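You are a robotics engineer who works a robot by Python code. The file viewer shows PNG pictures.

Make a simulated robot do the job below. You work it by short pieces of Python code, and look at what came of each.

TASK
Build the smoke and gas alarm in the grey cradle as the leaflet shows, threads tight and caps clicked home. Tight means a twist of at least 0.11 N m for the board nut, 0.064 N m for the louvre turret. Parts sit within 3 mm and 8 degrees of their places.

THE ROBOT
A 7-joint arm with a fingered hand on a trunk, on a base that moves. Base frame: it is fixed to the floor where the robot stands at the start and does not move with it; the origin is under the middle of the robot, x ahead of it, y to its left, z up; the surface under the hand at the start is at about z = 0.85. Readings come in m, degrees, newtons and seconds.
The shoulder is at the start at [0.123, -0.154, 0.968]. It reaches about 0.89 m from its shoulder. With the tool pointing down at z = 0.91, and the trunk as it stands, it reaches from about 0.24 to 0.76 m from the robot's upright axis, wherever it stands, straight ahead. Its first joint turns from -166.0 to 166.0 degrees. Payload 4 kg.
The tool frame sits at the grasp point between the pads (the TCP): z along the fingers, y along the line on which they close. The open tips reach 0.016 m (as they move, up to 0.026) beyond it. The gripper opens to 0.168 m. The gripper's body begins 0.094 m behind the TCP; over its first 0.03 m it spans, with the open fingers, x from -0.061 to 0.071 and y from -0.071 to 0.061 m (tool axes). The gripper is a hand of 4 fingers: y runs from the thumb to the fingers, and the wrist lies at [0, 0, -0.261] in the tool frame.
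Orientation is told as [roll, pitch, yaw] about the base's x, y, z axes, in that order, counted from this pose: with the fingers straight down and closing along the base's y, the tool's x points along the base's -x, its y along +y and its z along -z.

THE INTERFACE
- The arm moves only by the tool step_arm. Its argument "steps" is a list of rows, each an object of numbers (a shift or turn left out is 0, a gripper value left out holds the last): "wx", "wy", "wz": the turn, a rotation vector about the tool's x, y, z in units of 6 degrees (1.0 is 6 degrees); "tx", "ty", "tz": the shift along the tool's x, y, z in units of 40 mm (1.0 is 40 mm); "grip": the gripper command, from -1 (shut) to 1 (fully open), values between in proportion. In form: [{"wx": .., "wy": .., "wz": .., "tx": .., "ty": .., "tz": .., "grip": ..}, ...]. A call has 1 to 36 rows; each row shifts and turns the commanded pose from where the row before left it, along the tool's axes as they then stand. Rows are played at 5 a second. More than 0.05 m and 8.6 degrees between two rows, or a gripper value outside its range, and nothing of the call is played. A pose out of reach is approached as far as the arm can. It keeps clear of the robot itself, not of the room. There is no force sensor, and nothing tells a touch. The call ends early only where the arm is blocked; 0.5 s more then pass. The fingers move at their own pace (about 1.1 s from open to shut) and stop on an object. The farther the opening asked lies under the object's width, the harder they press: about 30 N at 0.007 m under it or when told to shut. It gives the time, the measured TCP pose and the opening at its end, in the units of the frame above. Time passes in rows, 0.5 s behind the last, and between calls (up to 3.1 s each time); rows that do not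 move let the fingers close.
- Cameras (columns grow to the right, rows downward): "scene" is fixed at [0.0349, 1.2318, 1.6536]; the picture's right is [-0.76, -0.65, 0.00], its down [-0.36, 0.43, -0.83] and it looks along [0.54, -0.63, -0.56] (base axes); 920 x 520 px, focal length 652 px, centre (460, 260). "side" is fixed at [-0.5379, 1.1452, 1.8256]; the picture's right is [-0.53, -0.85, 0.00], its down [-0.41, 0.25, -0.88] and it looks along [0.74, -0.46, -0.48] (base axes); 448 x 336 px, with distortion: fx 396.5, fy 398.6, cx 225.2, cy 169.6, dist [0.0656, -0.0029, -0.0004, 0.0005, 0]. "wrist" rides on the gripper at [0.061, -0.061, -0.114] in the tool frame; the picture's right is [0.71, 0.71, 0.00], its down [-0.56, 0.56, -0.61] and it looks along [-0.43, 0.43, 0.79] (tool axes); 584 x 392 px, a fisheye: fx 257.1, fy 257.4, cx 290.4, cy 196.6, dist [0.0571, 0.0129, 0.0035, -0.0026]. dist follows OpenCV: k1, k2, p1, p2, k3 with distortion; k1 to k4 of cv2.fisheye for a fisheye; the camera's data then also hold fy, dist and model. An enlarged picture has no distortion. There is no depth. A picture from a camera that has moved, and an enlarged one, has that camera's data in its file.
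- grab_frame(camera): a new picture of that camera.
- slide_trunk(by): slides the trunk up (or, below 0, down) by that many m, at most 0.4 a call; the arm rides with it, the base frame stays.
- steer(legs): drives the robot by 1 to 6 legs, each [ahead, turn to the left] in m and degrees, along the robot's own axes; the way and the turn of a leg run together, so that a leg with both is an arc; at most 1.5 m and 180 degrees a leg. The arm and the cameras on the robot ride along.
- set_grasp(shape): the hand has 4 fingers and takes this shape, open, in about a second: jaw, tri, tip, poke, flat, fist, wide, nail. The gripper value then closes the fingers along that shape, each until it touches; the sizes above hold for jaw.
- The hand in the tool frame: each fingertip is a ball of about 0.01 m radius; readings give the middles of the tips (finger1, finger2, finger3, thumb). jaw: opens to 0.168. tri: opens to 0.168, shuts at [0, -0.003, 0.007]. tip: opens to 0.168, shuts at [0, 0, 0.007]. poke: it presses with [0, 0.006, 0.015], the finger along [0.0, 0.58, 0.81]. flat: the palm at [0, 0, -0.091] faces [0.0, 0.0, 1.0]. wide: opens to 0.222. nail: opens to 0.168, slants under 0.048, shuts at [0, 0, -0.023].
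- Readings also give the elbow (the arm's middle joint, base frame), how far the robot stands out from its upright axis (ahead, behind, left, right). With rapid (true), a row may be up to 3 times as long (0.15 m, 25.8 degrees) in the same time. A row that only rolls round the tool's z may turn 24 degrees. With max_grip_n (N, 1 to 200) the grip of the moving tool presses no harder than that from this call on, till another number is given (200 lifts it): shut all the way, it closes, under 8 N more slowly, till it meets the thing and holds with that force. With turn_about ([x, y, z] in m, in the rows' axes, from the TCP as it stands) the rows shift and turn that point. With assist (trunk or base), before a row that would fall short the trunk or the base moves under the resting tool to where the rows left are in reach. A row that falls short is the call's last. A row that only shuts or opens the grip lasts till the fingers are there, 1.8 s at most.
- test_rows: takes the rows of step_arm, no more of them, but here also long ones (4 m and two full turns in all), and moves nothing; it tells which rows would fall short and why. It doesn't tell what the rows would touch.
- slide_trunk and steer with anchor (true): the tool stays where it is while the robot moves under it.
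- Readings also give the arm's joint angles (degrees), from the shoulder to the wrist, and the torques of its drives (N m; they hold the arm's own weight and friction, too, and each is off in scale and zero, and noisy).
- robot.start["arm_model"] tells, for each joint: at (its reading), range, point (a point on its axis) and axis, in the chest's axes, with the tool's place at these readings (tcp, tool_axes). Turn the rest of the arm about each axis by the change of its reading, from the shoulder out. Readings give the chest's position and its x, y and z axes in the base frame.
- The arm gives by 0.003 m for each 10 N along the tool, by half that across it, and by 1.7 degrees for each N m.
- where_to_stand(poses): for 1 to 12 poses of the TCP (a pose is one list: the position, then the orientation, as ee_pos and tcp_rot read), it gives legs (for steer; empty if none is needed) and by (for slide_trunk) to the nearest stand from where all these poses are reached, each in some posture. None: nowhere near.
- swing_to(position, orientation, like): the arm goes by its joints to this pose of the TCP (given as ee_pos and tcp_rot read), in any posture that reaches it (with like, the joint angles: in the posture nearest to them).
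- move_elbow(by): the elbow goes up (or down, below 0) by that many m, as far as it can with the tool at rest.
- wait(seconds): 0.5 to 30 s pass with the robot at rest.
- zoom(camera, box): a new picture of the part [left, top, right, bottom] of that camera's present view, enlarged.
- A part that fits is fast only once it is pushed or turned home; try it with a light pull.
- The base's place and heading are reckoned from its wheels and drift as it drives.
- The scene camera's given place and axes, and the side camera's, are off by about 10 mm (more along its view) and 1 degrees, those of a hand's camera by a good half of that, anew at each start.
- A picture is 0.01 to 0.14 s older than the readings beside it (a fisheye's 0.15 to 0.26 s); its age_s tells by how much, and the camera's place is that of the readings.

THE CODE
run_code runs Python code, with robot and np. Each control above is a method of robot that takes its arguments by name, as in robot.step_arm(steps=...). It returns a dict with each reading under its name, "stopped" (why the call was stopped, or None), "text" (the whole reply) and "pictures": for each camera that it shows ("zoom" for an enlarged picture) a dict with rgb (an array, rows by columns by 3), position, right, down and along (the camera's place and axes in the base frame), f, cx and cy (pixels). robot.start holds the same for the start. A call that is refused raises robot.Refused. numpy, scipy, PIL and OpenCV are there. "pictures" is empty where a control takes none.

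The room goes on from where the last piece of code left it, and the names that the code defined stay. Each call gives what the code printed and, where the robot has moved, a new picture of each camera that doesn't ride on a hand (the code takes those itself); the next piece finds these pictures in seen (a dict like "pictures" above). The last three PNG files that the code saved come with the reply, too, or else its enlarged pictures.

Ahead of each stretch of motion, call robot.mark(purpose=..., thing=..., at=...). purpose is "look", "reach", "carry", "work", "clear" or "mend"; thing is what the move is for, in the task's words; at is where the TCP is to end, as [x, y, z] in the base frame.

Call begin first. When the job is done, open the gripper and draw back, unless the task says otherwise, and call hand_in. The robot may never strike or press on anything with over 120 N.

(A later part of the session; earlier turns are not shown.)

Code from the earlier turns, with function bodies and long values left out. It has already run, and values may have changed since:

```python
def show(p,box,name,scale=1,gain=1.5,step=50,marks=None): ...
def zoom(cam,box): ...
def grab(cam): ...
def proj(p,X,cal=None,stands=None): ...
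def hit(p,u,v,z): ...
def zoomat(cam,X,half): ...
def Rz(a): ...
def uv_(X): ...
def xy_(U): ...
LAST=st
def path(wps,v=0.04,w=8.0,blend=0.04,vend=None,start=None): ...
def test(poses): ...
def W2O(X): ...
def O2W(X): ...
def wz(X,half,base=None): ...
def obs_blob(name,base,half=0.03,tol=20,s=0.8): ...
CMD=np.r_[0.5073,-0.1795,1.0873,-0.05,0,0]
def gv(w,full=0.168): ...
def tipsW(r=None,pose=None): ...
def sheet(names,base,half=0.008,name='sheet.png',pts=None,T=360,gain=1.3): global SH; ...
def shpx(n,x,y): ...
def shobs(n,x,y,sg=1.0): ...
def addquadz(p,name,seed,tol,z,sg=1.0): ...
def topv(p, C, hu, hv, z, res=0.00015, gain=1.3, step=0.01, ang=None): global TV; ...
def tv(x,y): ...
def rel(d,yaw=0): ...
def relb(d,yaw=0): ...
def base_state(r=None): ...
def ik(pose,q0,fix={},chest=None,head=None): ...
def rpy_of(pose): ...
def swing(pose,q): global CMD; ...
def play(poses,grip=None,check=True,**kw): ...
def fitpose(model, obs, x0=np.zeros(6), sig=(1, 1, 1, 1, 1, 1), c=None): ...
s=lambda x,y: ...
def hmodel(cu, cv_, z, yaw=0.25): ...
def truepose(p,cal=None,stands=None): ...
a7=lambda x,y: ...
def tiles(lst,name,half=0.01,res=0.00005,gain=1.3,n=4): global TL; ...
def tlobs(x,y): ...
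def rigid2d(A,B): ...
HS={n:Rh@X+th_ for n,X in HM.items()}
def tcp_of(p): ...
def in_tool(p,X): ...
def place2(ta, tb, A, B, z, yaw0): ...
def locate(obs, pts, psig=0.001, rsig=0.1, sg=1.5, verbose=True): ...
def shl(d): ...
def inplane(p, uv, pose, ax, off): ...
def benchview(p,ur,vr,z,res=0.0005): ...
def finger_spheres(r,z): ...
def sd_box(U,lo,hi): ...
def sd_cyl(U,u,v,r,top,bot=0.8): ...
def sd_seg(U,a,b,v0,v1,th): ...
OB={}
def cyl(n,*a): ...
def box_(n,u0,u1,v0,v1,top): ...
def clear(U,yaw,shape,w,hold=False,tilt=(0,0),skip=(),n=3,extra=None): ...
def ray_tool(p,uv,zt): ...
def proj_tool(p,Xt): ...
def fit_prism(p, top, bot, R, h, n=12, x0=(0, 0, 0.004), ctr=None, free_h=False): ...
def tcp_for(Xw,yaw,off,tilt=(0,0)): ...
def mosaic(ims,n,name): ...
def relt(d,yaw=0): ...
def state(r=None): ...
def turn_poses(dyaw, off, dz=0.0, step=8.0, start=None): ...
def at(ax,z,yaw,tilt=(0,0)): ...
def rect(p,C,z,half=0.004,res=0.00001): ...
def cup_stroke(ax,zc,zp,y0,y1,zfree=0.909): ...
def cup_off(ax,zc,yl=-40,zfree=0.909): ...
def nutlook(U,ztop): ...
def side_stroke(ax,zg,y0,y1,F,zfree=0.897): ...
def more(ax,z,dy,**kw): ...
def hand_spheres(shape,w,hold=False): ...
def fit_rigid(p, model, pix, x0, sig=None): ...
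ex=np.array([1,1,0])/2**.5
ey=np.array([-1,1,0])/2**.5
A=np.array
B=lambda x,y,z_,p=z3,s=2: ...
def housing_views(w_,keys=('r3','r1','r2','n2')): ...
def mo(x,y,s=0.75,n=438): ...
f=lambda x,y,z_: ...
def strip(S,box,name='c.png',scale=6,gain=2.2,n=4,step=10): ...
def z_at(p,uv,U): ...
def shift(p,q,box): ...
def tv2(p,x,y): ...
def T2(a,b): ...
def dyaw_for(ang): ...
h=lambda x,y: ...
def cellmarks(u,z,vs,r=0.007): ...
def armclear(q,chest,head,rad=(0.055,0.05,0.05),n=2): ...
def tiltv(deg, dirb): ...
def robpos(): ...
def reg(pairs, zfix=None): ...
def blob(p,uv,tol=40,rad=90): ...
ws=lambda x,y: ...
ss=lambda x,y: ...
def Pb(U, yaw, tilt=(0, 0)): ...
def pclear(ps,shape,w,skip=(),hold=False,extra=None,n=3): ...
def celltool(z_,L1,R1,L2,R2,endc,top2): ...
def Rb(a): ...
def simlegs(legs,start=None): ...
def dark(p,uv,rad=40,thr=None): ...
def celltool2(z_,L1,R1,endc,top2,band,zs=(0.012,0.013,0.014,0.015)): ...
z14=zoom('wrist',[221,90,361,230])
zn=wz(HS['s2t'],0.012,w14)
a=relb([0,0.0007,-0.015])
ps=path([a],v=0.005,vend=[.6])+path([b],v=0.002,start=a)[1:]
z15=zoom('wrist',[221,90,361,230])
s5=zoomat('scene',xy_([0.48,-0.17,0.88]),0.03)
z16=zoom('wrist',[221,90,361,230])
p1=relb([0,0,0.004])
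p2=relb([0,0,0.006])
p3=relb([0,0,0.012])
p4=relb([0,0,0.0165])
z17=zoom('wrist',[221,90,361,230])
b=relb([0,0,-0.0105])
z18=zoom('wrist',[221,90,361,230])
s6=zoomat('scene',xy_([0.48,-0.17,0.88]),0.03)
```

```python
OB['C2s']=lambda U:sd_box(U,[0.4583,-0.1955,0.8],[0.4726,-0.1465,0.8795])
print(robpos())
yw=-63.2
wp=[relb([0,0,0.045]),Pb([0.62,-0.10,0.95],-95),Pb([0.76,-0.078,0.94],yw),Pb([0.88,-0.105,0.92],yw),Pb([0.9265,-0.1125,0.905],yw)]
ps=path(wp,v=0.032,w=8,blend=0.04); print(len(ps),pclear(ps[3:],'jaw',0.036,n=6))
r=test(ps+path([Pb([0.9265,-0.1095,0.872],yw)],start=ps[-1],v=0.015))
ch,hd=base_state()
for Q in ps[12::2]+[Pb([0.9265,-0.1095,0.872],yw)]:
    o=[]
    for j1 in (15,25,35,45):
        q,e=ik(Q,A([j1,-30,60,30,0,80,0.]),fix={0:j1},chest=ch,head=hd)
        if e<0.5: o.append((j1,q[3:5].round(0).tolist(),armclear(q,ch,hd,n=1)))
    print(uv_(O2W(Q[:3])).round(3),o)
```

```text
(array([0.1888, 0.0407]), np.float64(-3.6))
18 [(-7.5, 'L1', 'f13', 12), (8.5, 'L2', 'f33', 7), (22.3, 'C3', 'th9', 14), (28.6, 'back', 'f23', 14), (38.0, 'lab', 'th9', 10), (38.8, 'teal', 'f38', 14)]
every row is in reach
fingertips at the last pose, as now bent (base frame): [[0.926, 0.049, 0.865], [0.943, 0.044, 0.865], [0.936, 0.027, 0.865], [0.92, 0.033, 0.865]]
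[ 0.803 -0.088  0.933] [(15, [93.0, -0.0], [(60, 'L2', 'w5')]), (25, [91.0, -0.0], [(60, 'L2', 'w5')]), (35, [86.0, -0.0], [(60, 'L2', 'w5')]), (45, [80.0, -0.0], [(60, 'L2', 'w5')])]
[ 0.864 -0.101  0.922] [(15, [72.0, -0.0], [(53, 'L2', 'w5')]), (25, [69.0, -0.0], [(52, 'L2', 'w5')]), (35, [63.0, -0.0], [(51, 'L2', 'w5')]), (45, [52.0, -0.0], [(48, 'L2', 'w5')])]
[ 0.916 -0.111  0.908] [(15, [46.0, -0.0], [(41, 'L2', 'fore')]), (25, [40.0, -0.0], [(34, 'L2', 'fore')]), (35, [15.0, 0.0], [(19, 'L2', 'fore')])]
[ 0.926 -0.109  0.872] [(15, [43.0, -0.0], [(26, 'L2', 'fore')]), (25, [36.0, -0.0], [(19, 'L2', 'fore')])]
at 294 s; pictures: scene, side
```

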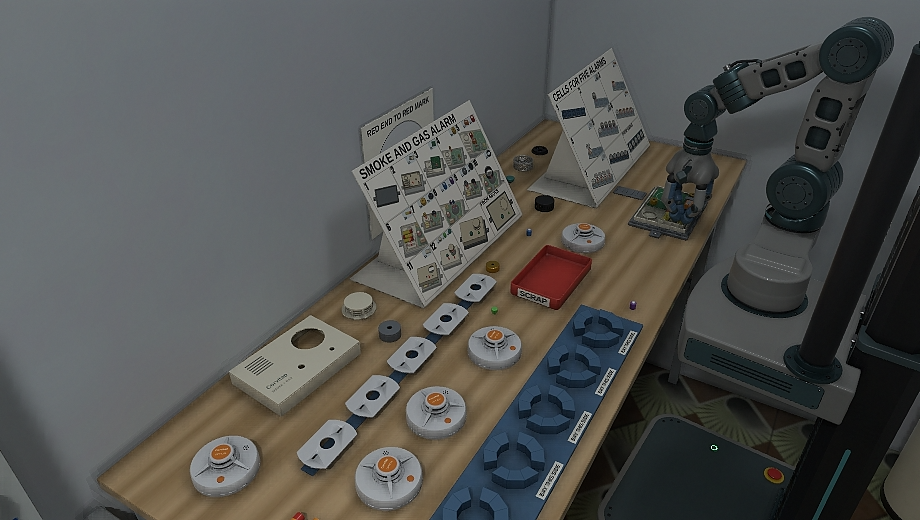

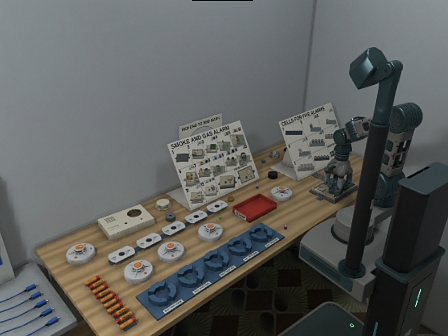

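```python
for u,z in [(0.66,0.945),(0.70,0.94),(0.74,0.935),(0.78,0.93),(0.82,0.925),(0.86,0.92),(0.89,0.915),(0.9265,0.905)]:
    best=max((clear([u,v,z],yw,'jaw',0.03,skip=('C3',),n=1)[0],round(v,3)) for v in np.arange(-0.16,-0.03,0.004)); print(u,z,best)
```

```text
0.66 0.945 ((44.7, 'L2', 'f33'), np.float64(-0.084))
0.7 0.94 ((41.3, 'A5t', 'f18'), np.float64(-0.052))
0.74 0.935 ((52.1, 'A5', 'th8'), np.float64(-0.036))
0.78 0.93 ((25.3, 'L1', 'f23'), np.float64(-0.076))
0.82 0.925 ((18.3, 'L1', 'f23'), np.float64(-0.092))
0.86 0.92 ((21.7, 'L1', 'f13'), np.float64(-0.124))
0.89 0.915 ((36.0, 'L2', 'wrist'), np.float64(-0.152))
0.9265 0.905 ((28.9, 'L1', 'palm'), np.float64(-0.132))
at 294 s; pictures: none, as the robot has not moved
```

```python
wp=[relb([0,0,0.05]),Pb([0.62,-0.09,0.95],-85),Pb([0.70,-0.065,0.942],yw),Pb([0.775,-0.074,0.932],yw)]
ps=path(wp,v=0.032,w=8,blend=0.04); print(len(ps),pclear(ps[3:],'jaw',0.03,n=4))
robot.mark(purpose='reach',thing='yellow cell',at=[float(x) for x in Pb([0.9265,-0.1095,0.872],yw)[:3]])
r=play(ps,grip=[gv(0.004)]*2+[gv(0.032)]*(len(ps)-2))
w19=grab('wrist'); show(w19,[0,0,584,392],'a.png',scale=2,marks=[proj(w19,xy_(U)) for U in ([0.9265,-0.1095,0.8585],[0.812,-0.04,0.8515],[0.886,-0.04,0.983],[0.666,-0.165,0.8515],[0.861,-0.165,0.8515],[0.921,-0.186,0.86],[0.929,-0.28,0.87])])
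s7=zoomat('scene',xy_([0.485,-0.17,0.875]),0.02)
M=cellmarks(0.5011,0.8725,[-0.147,-0.1849,-0.1955])+cellmarks(0.4654,0.8725,[-0.147,-0.1849,-0.1955])
show(s7,[330,140,620,360],'b.png',scale=4,marks=proj(s7,A(M)),gain=1.3)
```

```text
14 [(25.4, 'L2', 'f33', 7), (29.5, 'L1', 'f23', 10), (42.3, 'lab', 'f39', 10), (43.7, 'A5t', 'f18', 6)]
t 297.6 stopped None ee [0.7755, 0.0513, 0.9321] [0.1, -0.1, -64.4] w 0.032 
 q [53.8, -61.2, 28.5, 82.6, 0.1, 68.9, -13.5] tau [0.68, -0.44, -13.94, -5.75, 0.05, -0.05, -0.05] chest [0.1791, 0.0791, 1.0484]
 meas-cmd mm [-0.9  0.5  0.1] deg [-0.1  -0.05 -0.13]
at 298 s; pictures: scene, side, a.png, b.png
```

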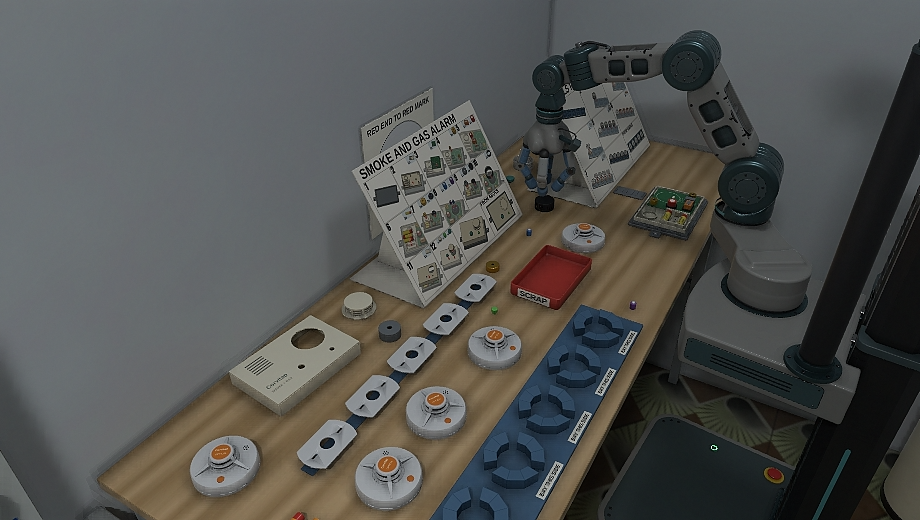

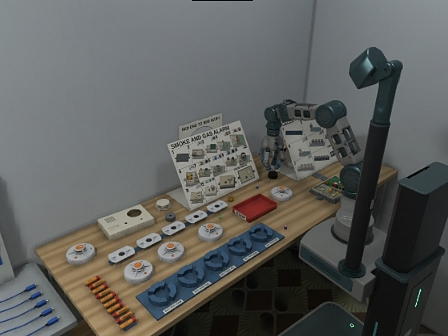

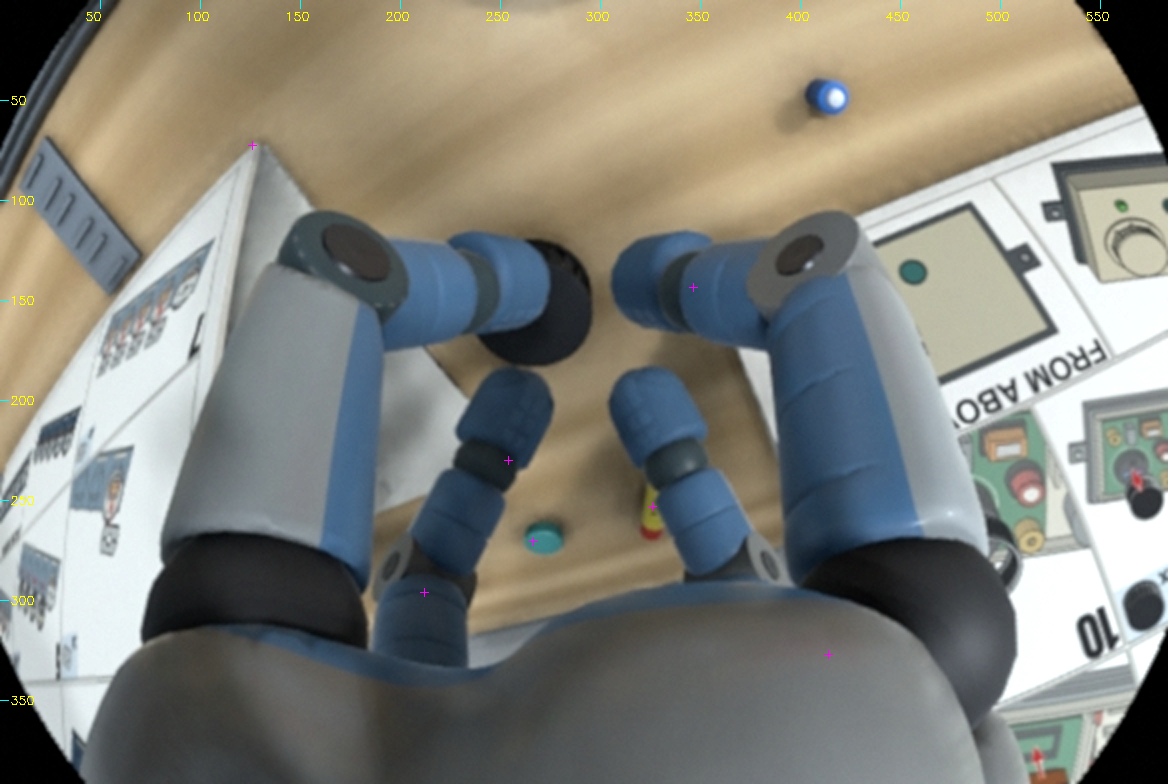

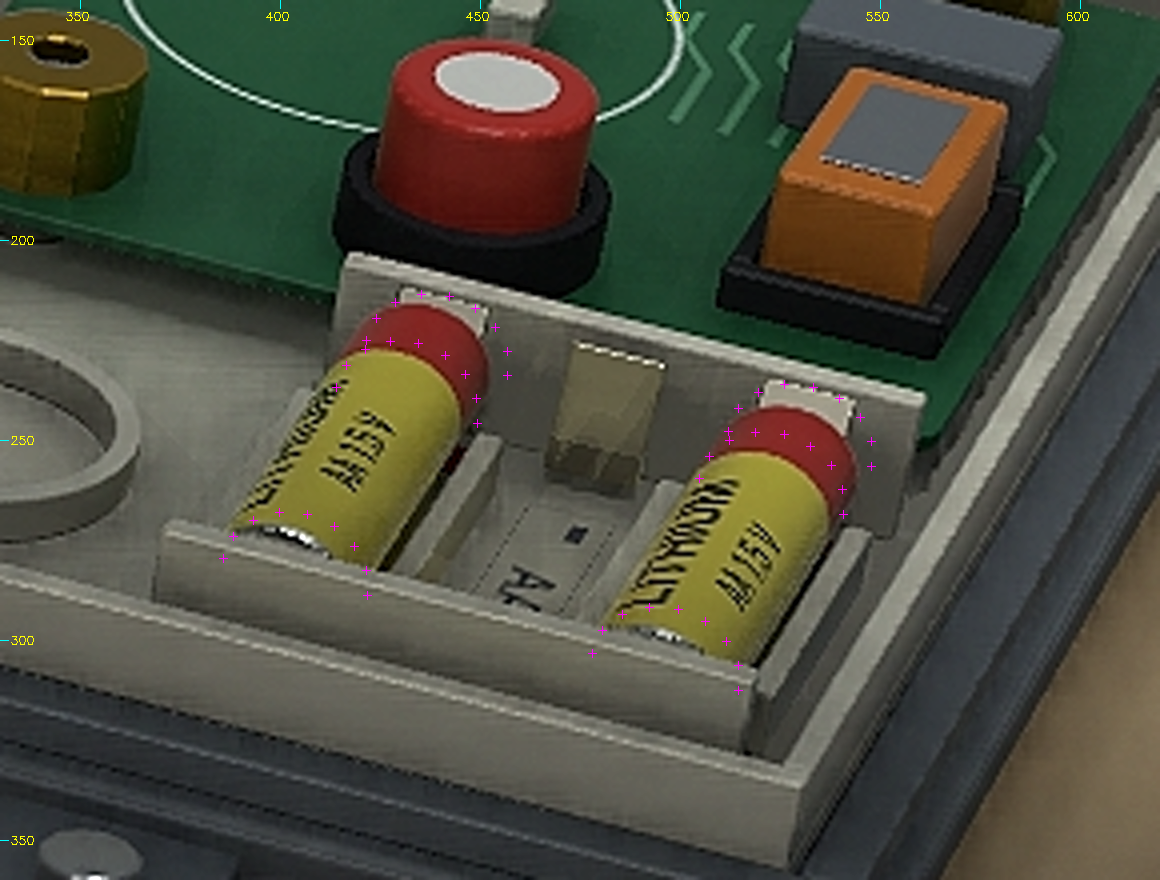

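```python
zc=wz(xy_([0.9265,-0.1095,0.8585]),0.04,w19); show(zc,[0,0,584,584],'a.png',scale=1.5,marks=[proj(zc,xy_(U)) for U in ([0.905,-0.098,0.8585],[0.948,-0.121,0.8585])])
ze=zoom('wrist',[345,155,415,265]); E=[xy_([0.812+0.148*s,-0.04,0.8515+0.2635*s]) for s in np.linspace(0,0.5,11)]; show(ze,[0,0,584,900],'b.png',scale=1.2,marks=proj(ze,A(E)))
VL=dict(lab=wz(xy_([0.783,-0.103,0.865]),0.035,w19),blue=wz(xy_([0.76,0.031,0.86]),0.015,w19),teal=wz(xy_([0.921,-0.186,0.86]),0.02,w19))
mosaic([show(v,[0,0,584,584],None,scale=0.9,gain=1.5) for v in VL.values()],3,'c.png')
```

```text
at 298 s; pictures: a.png, b.png, c.png
```

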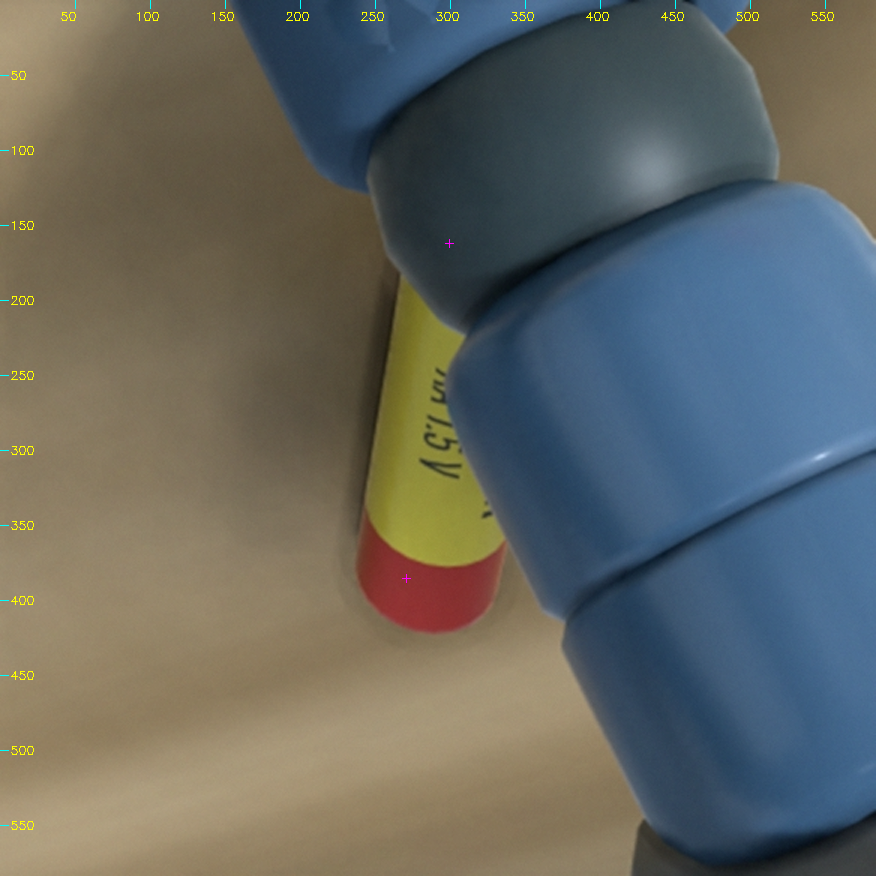

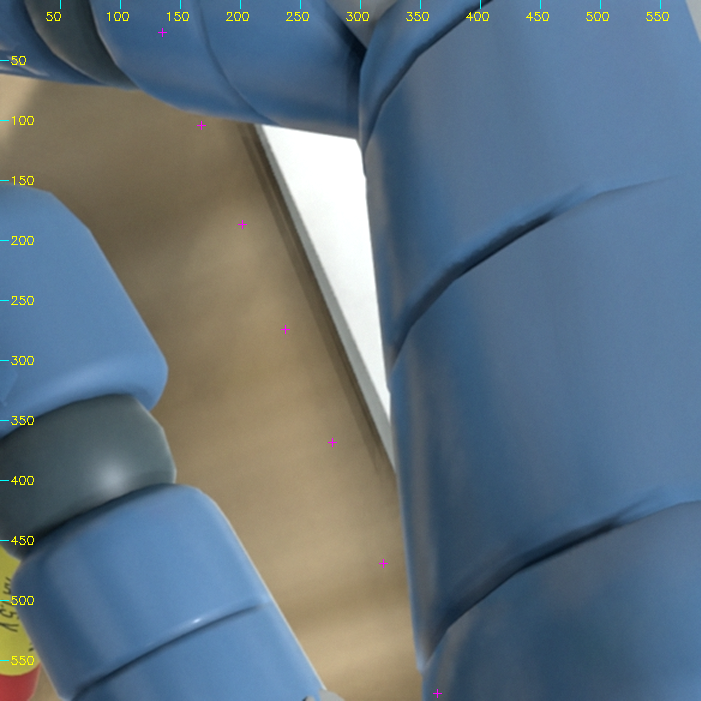

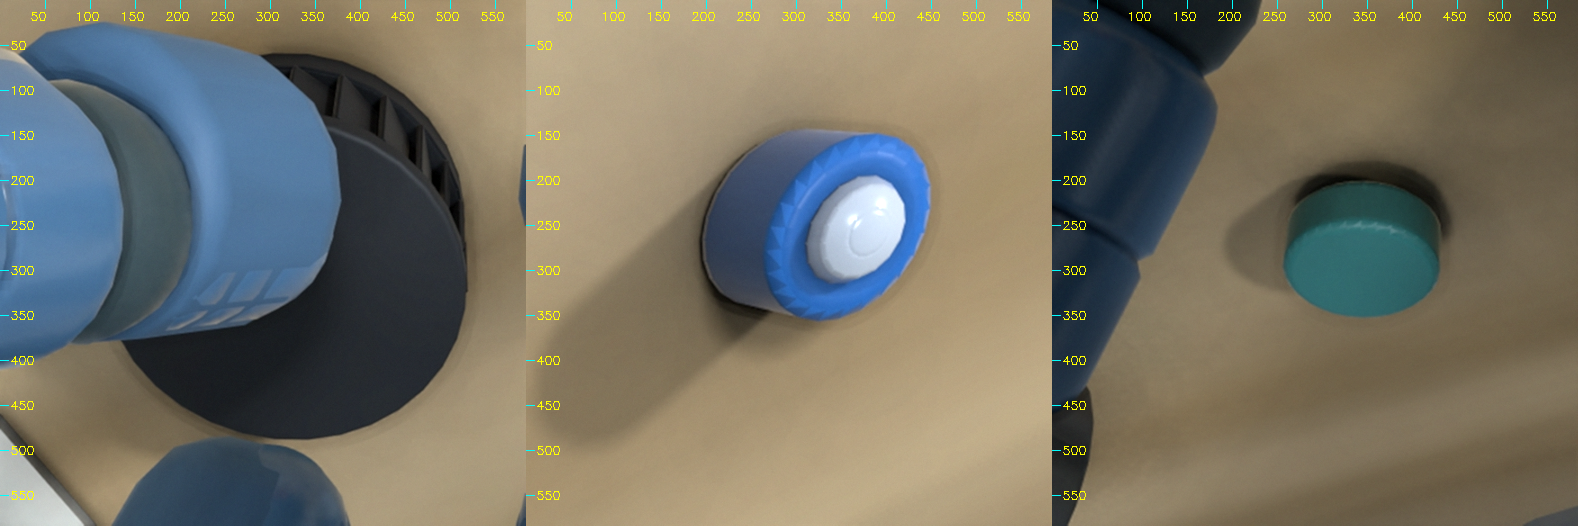

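```python
sb=zoomat('scene',xy_([0.76,0.031,0.865]),0.01); st=zoomat('scene',xy_([0.921,-0.186,0.86]),0.01)
cb=proj(sb,xy_([0.76,0.031,0.865])); ct=proj(st,xy_([0.921,-0.186,0.86])); print(cb,ct)
mosaic([show(sb,[cb[0]-50,cb[1]-50,cb[0]+50,cb[1]+50],None,scale=6,step=10,gain=1.4),show(st,[ct[0]-50,ct[1]-50,ct[0]+50,ct[1]+50],None,scale=6,step=10,gain=1.4)],2,'a.png')
```

```text
[462.7052673  262.41325266] [462.35354095 262.3093408 ]
at 298 s; pictures: a.png
```

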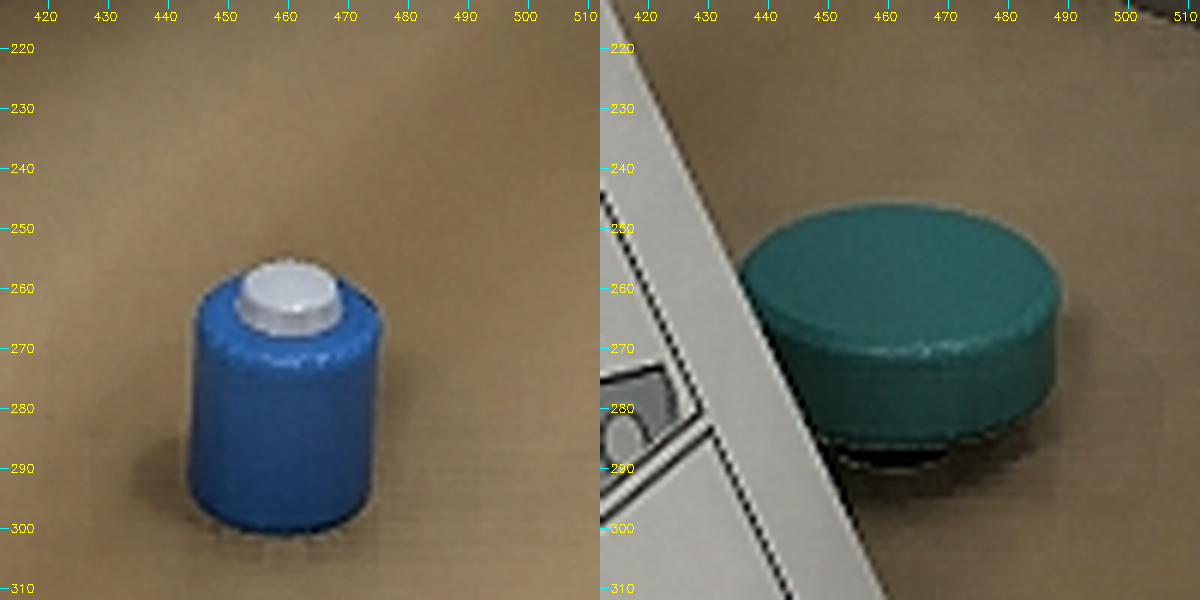

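```python
reg([[(VL['blue'],A([(866-526)/0.9,231/0.9]) + [25,0]*0 if False else A([(862-526)/0.9,230/0.9])),(sb,A([460.3,260.]))],[(VL['teal'],A([(1361-1052)/0.9,268/0.9])),(st,A([461.8,258.5]))],(HS['r2NL'],z14,h(859,229)),(HS['r2FL'],z14,h(726,231)),(HS['s2t'],zn,A([290,288.]))])
for n,px,z in [('L far',(357,565),0.8585),('R far',(503,560),0.8585),('L near',(401,272),0.8585),('top +',(435,633),0.8655),('band',(447,567),0.8655)]:
    print(n,uv_(hit(zc,px[0]/1.5,px[1]/1.5,z)).round(4))
print('tcp',uv_(O2W(CMD[:3])))
```

```text
stand [ 1.1 -5.3] 0.97 res [ 0.5  0.7  1.5  0.8 -0.  -0.1 -0.  -0.1 -0.5 -0.3 -1.1 -0.1  1.1  1.1]
[array([0.7579, 0.0347, 0.8679]), array([ 0.9165, -0.176 ,  0.8676])]
(array([0.1893, 0.0417]), np.float64(-3.73))
L far [ 0.9439 -0.1251  0.8585]
R far [ 0.9501 -0.1121  0.8585]
L near [ 0.9066 -0.1039  0.8585]
top + [ 0.9485 -0.1196  0.8655]
band [ 0.9394 -0.1144  0.8655]
tcp [ 0.77519231 -0.07429802  0.932     ]
at 298 s; pictures: none, as the robot has not moved
```

```python
yw=-64.8
for z,v in [(0.872,-0.1071),(0.885,-0.1071),(0.895,-0.1071),(0.895,-0.113),(0.903,-0.115)]: print(z,v,clear([0.9266,v-0.0025,z],yw,'jaw',0.03,n=3))
wp=[Pb([0.82,-0.091,0.925],yw),Pb([0.862,-0.122,0.918],yw),Pb([0.90,-0.124,0.908],yw),Pb([0.9245,-0.111,0.895],yw)]
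ps=path(wp,v=0.018,w=8,blend=0.02); print(len(ps),pclear(ps,'jaw',0.032,n=5)); r=test(ps)
```

```text
0.872 -0.1071 [(-10.7, 'C3', 'th9'), (12.8, 'L1', 'palm'), (22.5, 'teal', 'f37')]
0.885 -0.1071 [(2.3, 'C3', 'th9'), (9.4, 'L1', 'palm'), (28.5, 'teal', 'f37')]
0.895 -0.1071 [(7.5, 'L1', 'palm'), (12.3, 'C3', 'th9'), (30.1, 'back', 'f23')]
0.895 -0.113 [(12.3, 'C3', 'f19'), (13.2, 'L1', 'palm'), (30.1, 'back', 'f23')]
0.903 -0.115 [(14.3, 'L1', 'palm'), (20.3, 'C3', 'f19'), (30.1, 'back', 'f23')]
12 [(8.4, 'L1', 'palm', 11), (12.3, 'C3', 'f29', 11), (19.4, 'L2', 'palm', 3), (31.5, 'back', 'f23', 11), (32.3, 'teal', 'f38', 10)]
every row is in reach
fingertips at the last pose, as now bent (base frame): [[0.919, 0.06, 0.888], [0.953, 0.048, 0.888], [0.939, 0.014, 0.889], [0.906, 0.027, 0.888]]
at 298 s; pictures: scene, side
```

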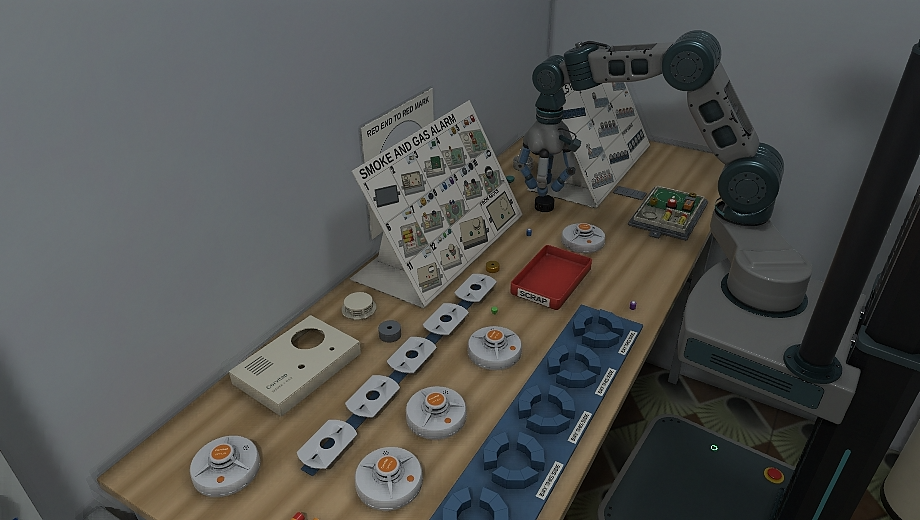

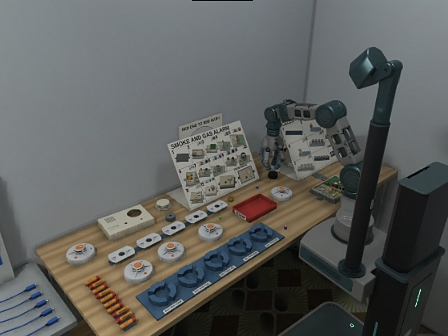

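```python
r=play(ps); state()
w20=grab('wrist'); z20=zoom('wrist',[221,70,361,210]); show(z20,[0,0,584,584],'a.png',scale=2)
s8=zoomat('scene',xy_([0.87,-0.12,1.05]),0.13); show(s8,[0,0,920,520],'b.png',scale=1.5,gain=1.5)
show(w20,[0,0,584,392],'c.png',scale=2)
```

```text
t 300.5 stopped None ee [0.928, 0.0366, 0.8964] [0.0, 0.0, -65.6] w 0.032 
 q [25.6, -22.0, 60.5, 34.4, -0.8, 85.1, -22.4] tau [0.46, -0.65, -18.44, -5.96, 0.04, -0.06, -0.04] chest [0.1796, 0.0788, 1.0464]
 meas-cmd mm [-1.6 -0.9  1.4] deg [0.17 0.   0.  ]
tips [[25.4, 0.2, 6.4], [-0.3, 26.0, 6.7], [-25.1, -0.5, 6.5], [-0.1, -24.6, 6.8]]
at 301 s; pictures: scene, side, a.png, b.png, c.png
```

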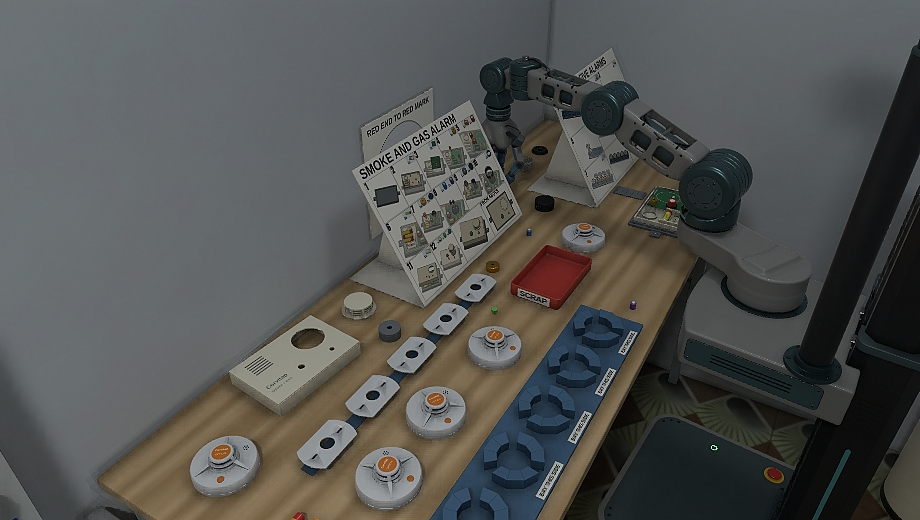

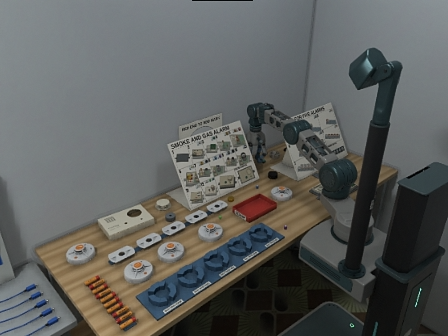

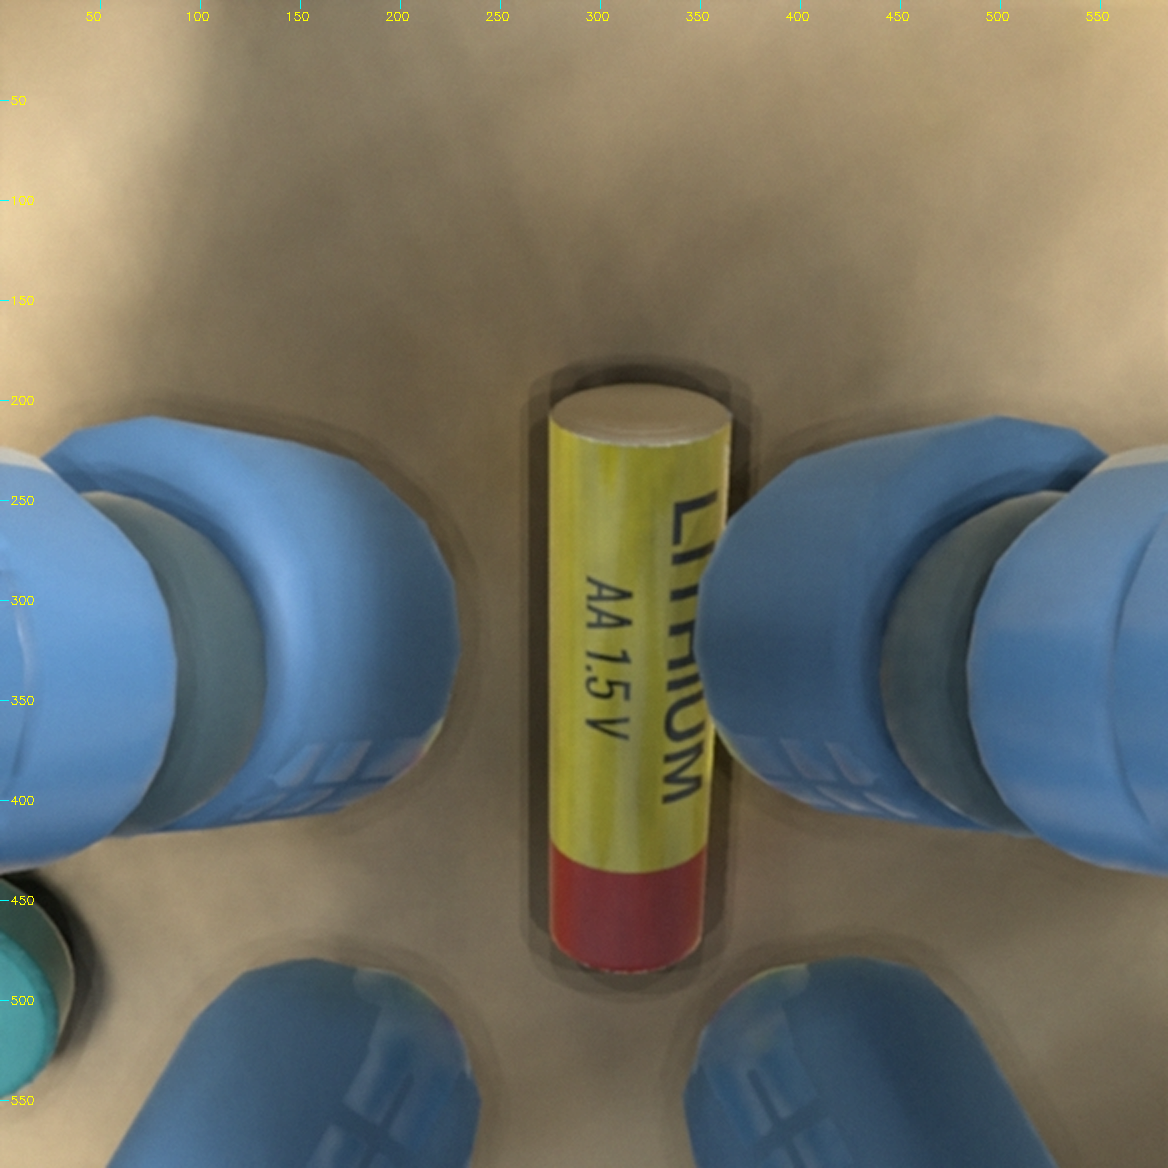

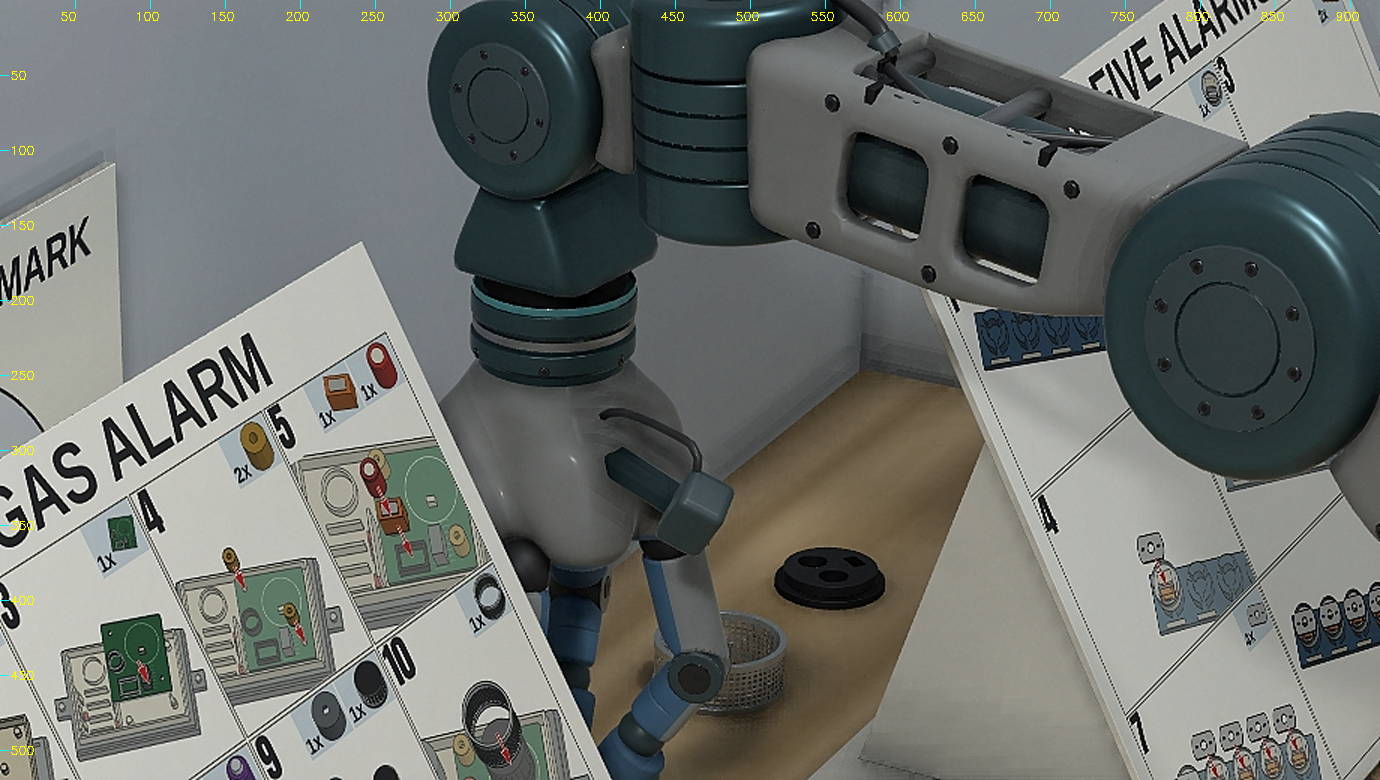

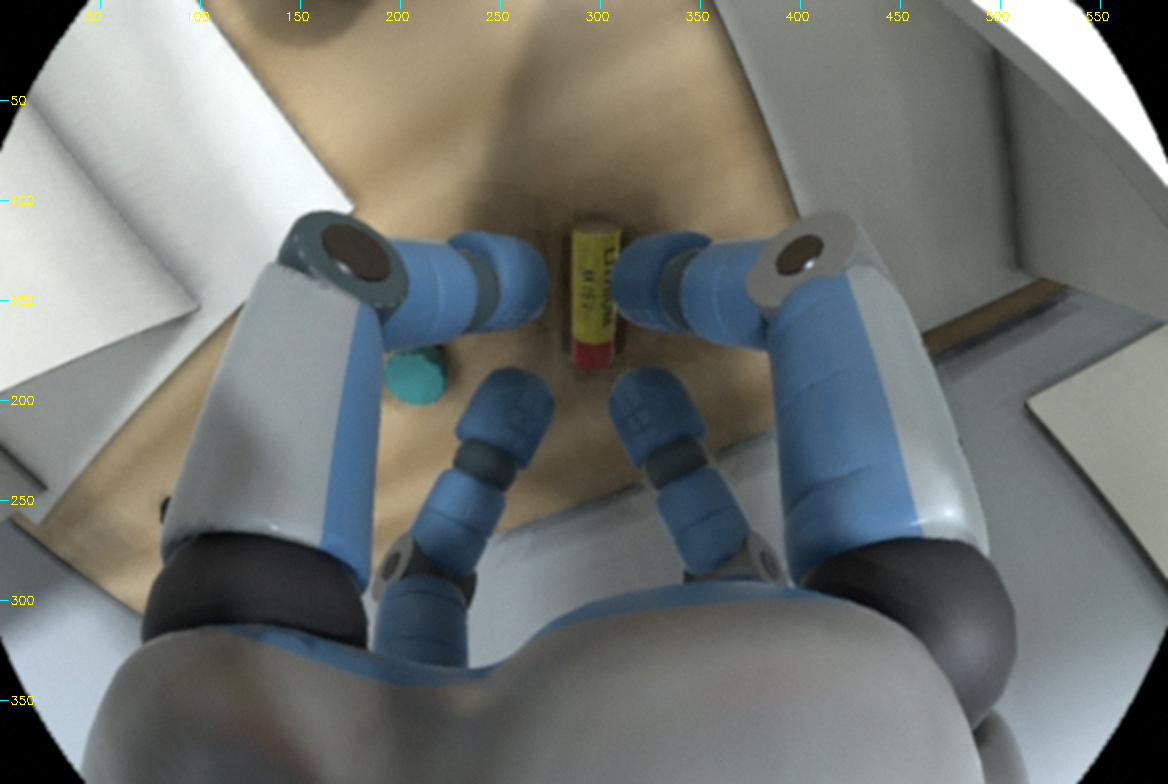

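```python
print(CMD,LAST['time_s'])
celltool2(z20,(550,420),(732,420),(641,413),(627,973),(629,872),zs=(0.034,0.036,0.038,0.040))
X=hit(z20,*h(641,413),0.8585); Y=hit(z20,*h(627,973),0.8655); print(uv_(X),uv_(Y),in_tool(z20,X)*1000)
Vt=wz(xy_([0.9165,-0.176,0.862]),0.02,w20); show(Vt,[0,0,584,584],'a.png',scale=1,marks=[proj(Vt,xy_([0.9165,-0.176,0.8676]))])
```

```text
[ 9.29575258e-01  3.74887273e-02  8.95000000e-01 -6.57735006e+01
  0.00000000e+00  0.00000000e+00] 300.5
0.034 width 13.92 lat 4.84 4.2 along -24.96 11.86 22.35
0.036 width 14.1 lat 4.9 4.26 along -24.25 13.12 23.77
0.038 width 14.29 lat 4.96 4.31 along -23.54 14.39 25.18
0.04 width 14.48 lat 5.02 4.37 along -22.83 15.65 26.59
[ 0.90335301 -0.09451099  0.8585    ] [ 0.94515956 -0.11884137  0.8655    ] [ 20.36315435 -13.39927987  37.05666543]
at 301 s; pictures: a.png
```

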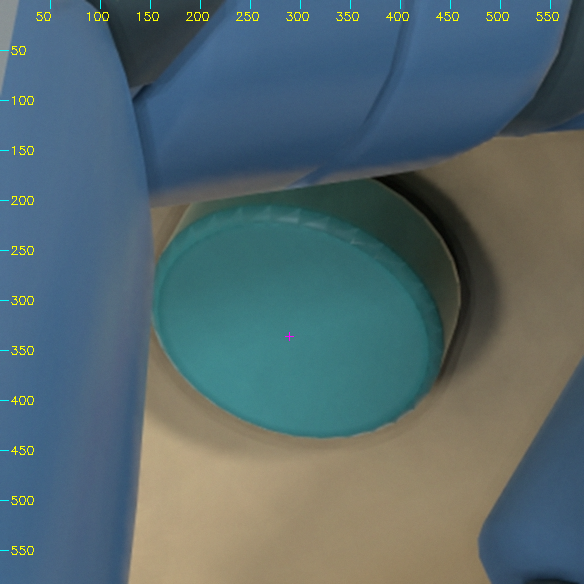

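```python
a=relt(ex*0.0046+ey*0.0003+A([0,0,0.012]),-0.7); g=relt(ex*0.0046+ey*0.0003+A([0,0,0.023]),-0.7); robot.mark(purpose='reach',thing='yellow cell',at=[float(x) for x in g[:3]])
r=play(path([a,g],v=0.007,blend=0.005)); state()
z21=zoom('wrist',[221,90,361,230]); show(z21,[0,0,584,584],'a.png',scale=2)
```

```text
t 302.0 stopped None ee [0.931, 0.0428, 0.8714] [0.0, 0.1, -66.7] w 0.032 
 q [26.0, -23.0, 62.0, 36.2, -0.4, 81.8, -21.2] tau [0.41, 0.47, -18.11, -6.7, 0.01, -0.02, -0.08] chest [0.1797, 0.0789, 1.0464]
 meas-cmd mm [-0.5  1.1 -0.6] deg [-0.23  0.09  0.04]
tips [[25.4, 0.2, 6.4], [-0.3, 26.0, 6.7], [-25.1, -0.5, 6.5], [-0.1, -24.6, 6.8]]
at 302 s; pictures: scene, side, a.png
```

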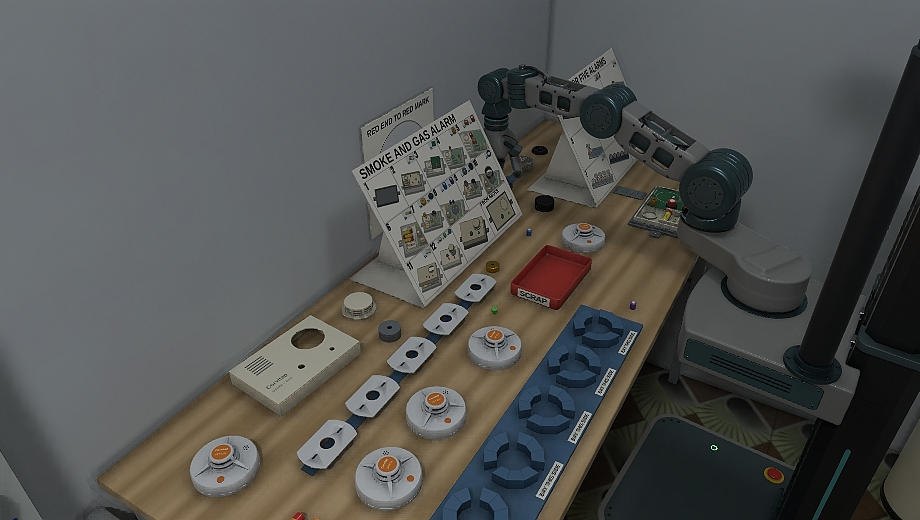

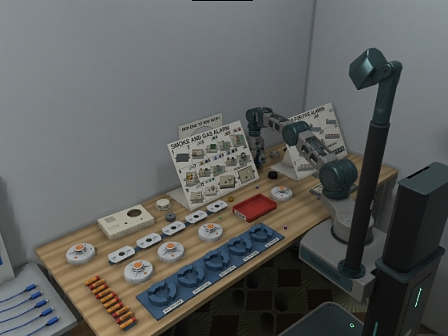

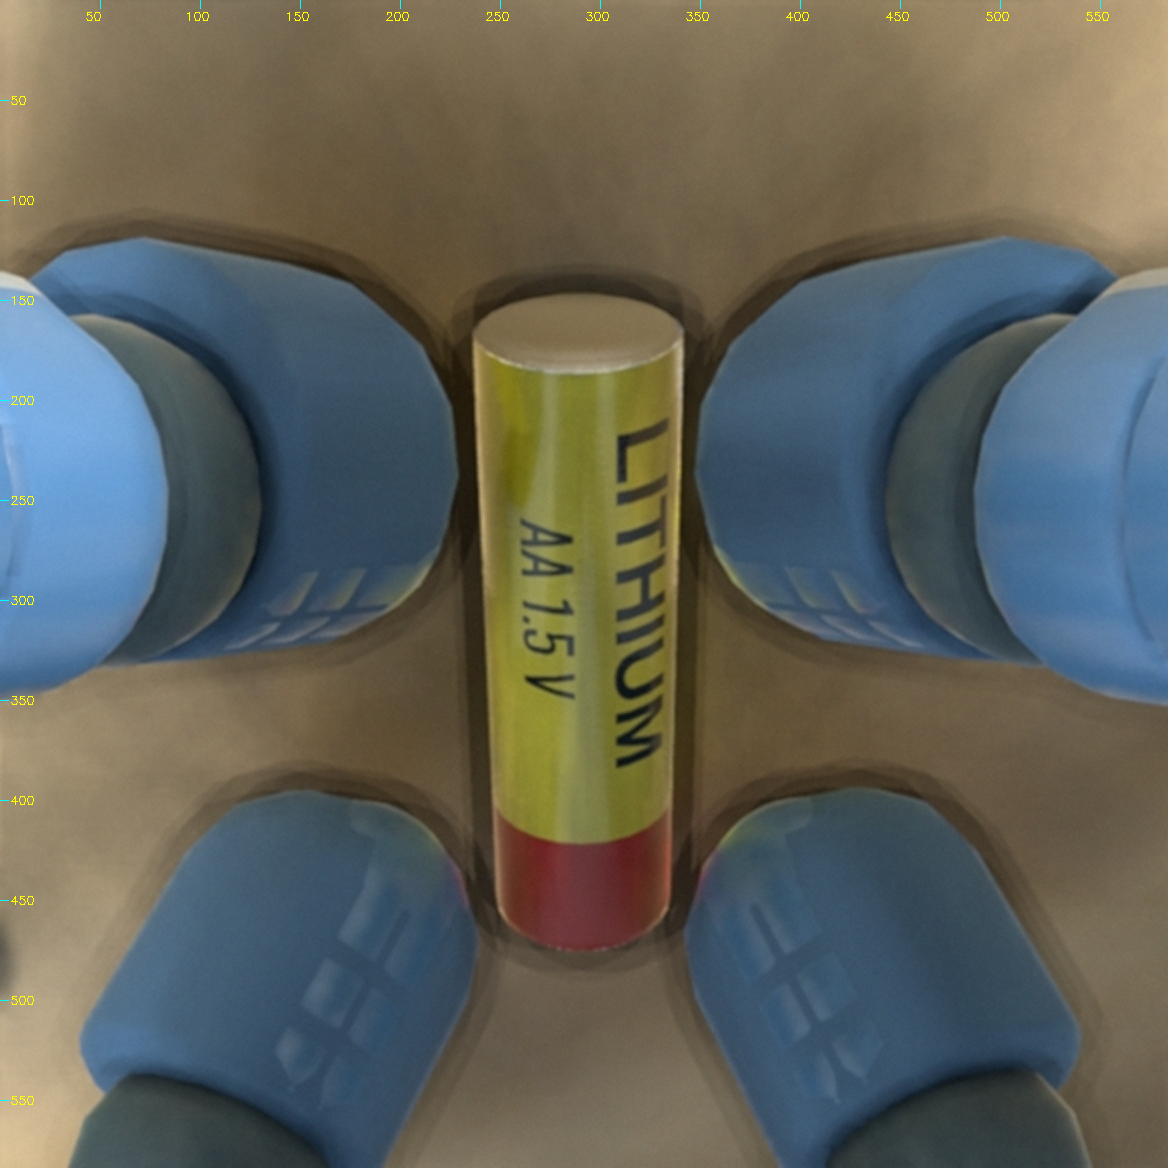

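```python
g=relt(-ey*0.0015+A([0,0,0.0006]))
r=play([g,g],grip=[gv(0.032),-1],max_grip_n=9); state()
z22=zoom('wrist',[221,90,361,230])
u1=relb([-0.002,-0.005,0.022]); u0=relb([0,0,0.008]); robot.mark(purpose='carry',thing='yellow cell',at=[float(x) for x in W2O(xy_([0.4833,-0.17,0.893]))])
r=play(path([u0,u1],v=0.008,blend=0.004)); state()
z23=zoom('wrist',[221,90,361,230]); mosaic([show(z22,[0,0,584,584],None,scale=1.5),show(z23,[0,0,584,584],None,scale=1.5)],2,'a.png')
```

```text
t 303.3 stopped None ee [0.9284, 0.0423, 0.8733] [0.1, 0.0, -66.7] w 0.0173 
 q [26.6, -23.6, 61.5, 37.0, -0.4, 81.4, -21.1] tau [0.38, -0.13, -17.26, -5.46, 0.07, 0.06, -0.07] chest [0.1795, 0.079, 1.0464]
 meas-cmd mm [-1.7  0.1  1.9] deg [-0.23  0.04 -0.09]
tips [[15.6, -0.1, 5.9], [0.3, 16.0, 5.9], [-15.5, 0.0, 4.9], [0.0, -15.9, 6.2]]
t 304.8 stopped None ee [0.9276, 0.0354, 0.8948] [0.1, 0.0, -66.7] w 0.015 
 q [25.6, -21.7, 60.0, 35.5, -0.7, 84.4, -21.7] tau [0.14, 0.0, -18.05, -6.2, 0.01, 0.04, 0.02] chest [0.1796, 0.0788, 1.0464]
 meas-cmd mm [-1.3 -1.6  1.4] deg [-0.23  0.04 -0.09]
tips [[14.8, -0.9, 6.6], [0.6, 15.8, 6.5], [-15.5, 0.0, 4.9], [0.4, -15.4, 6.1]]
at 305 s; pictures: scene, side, a.png
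```

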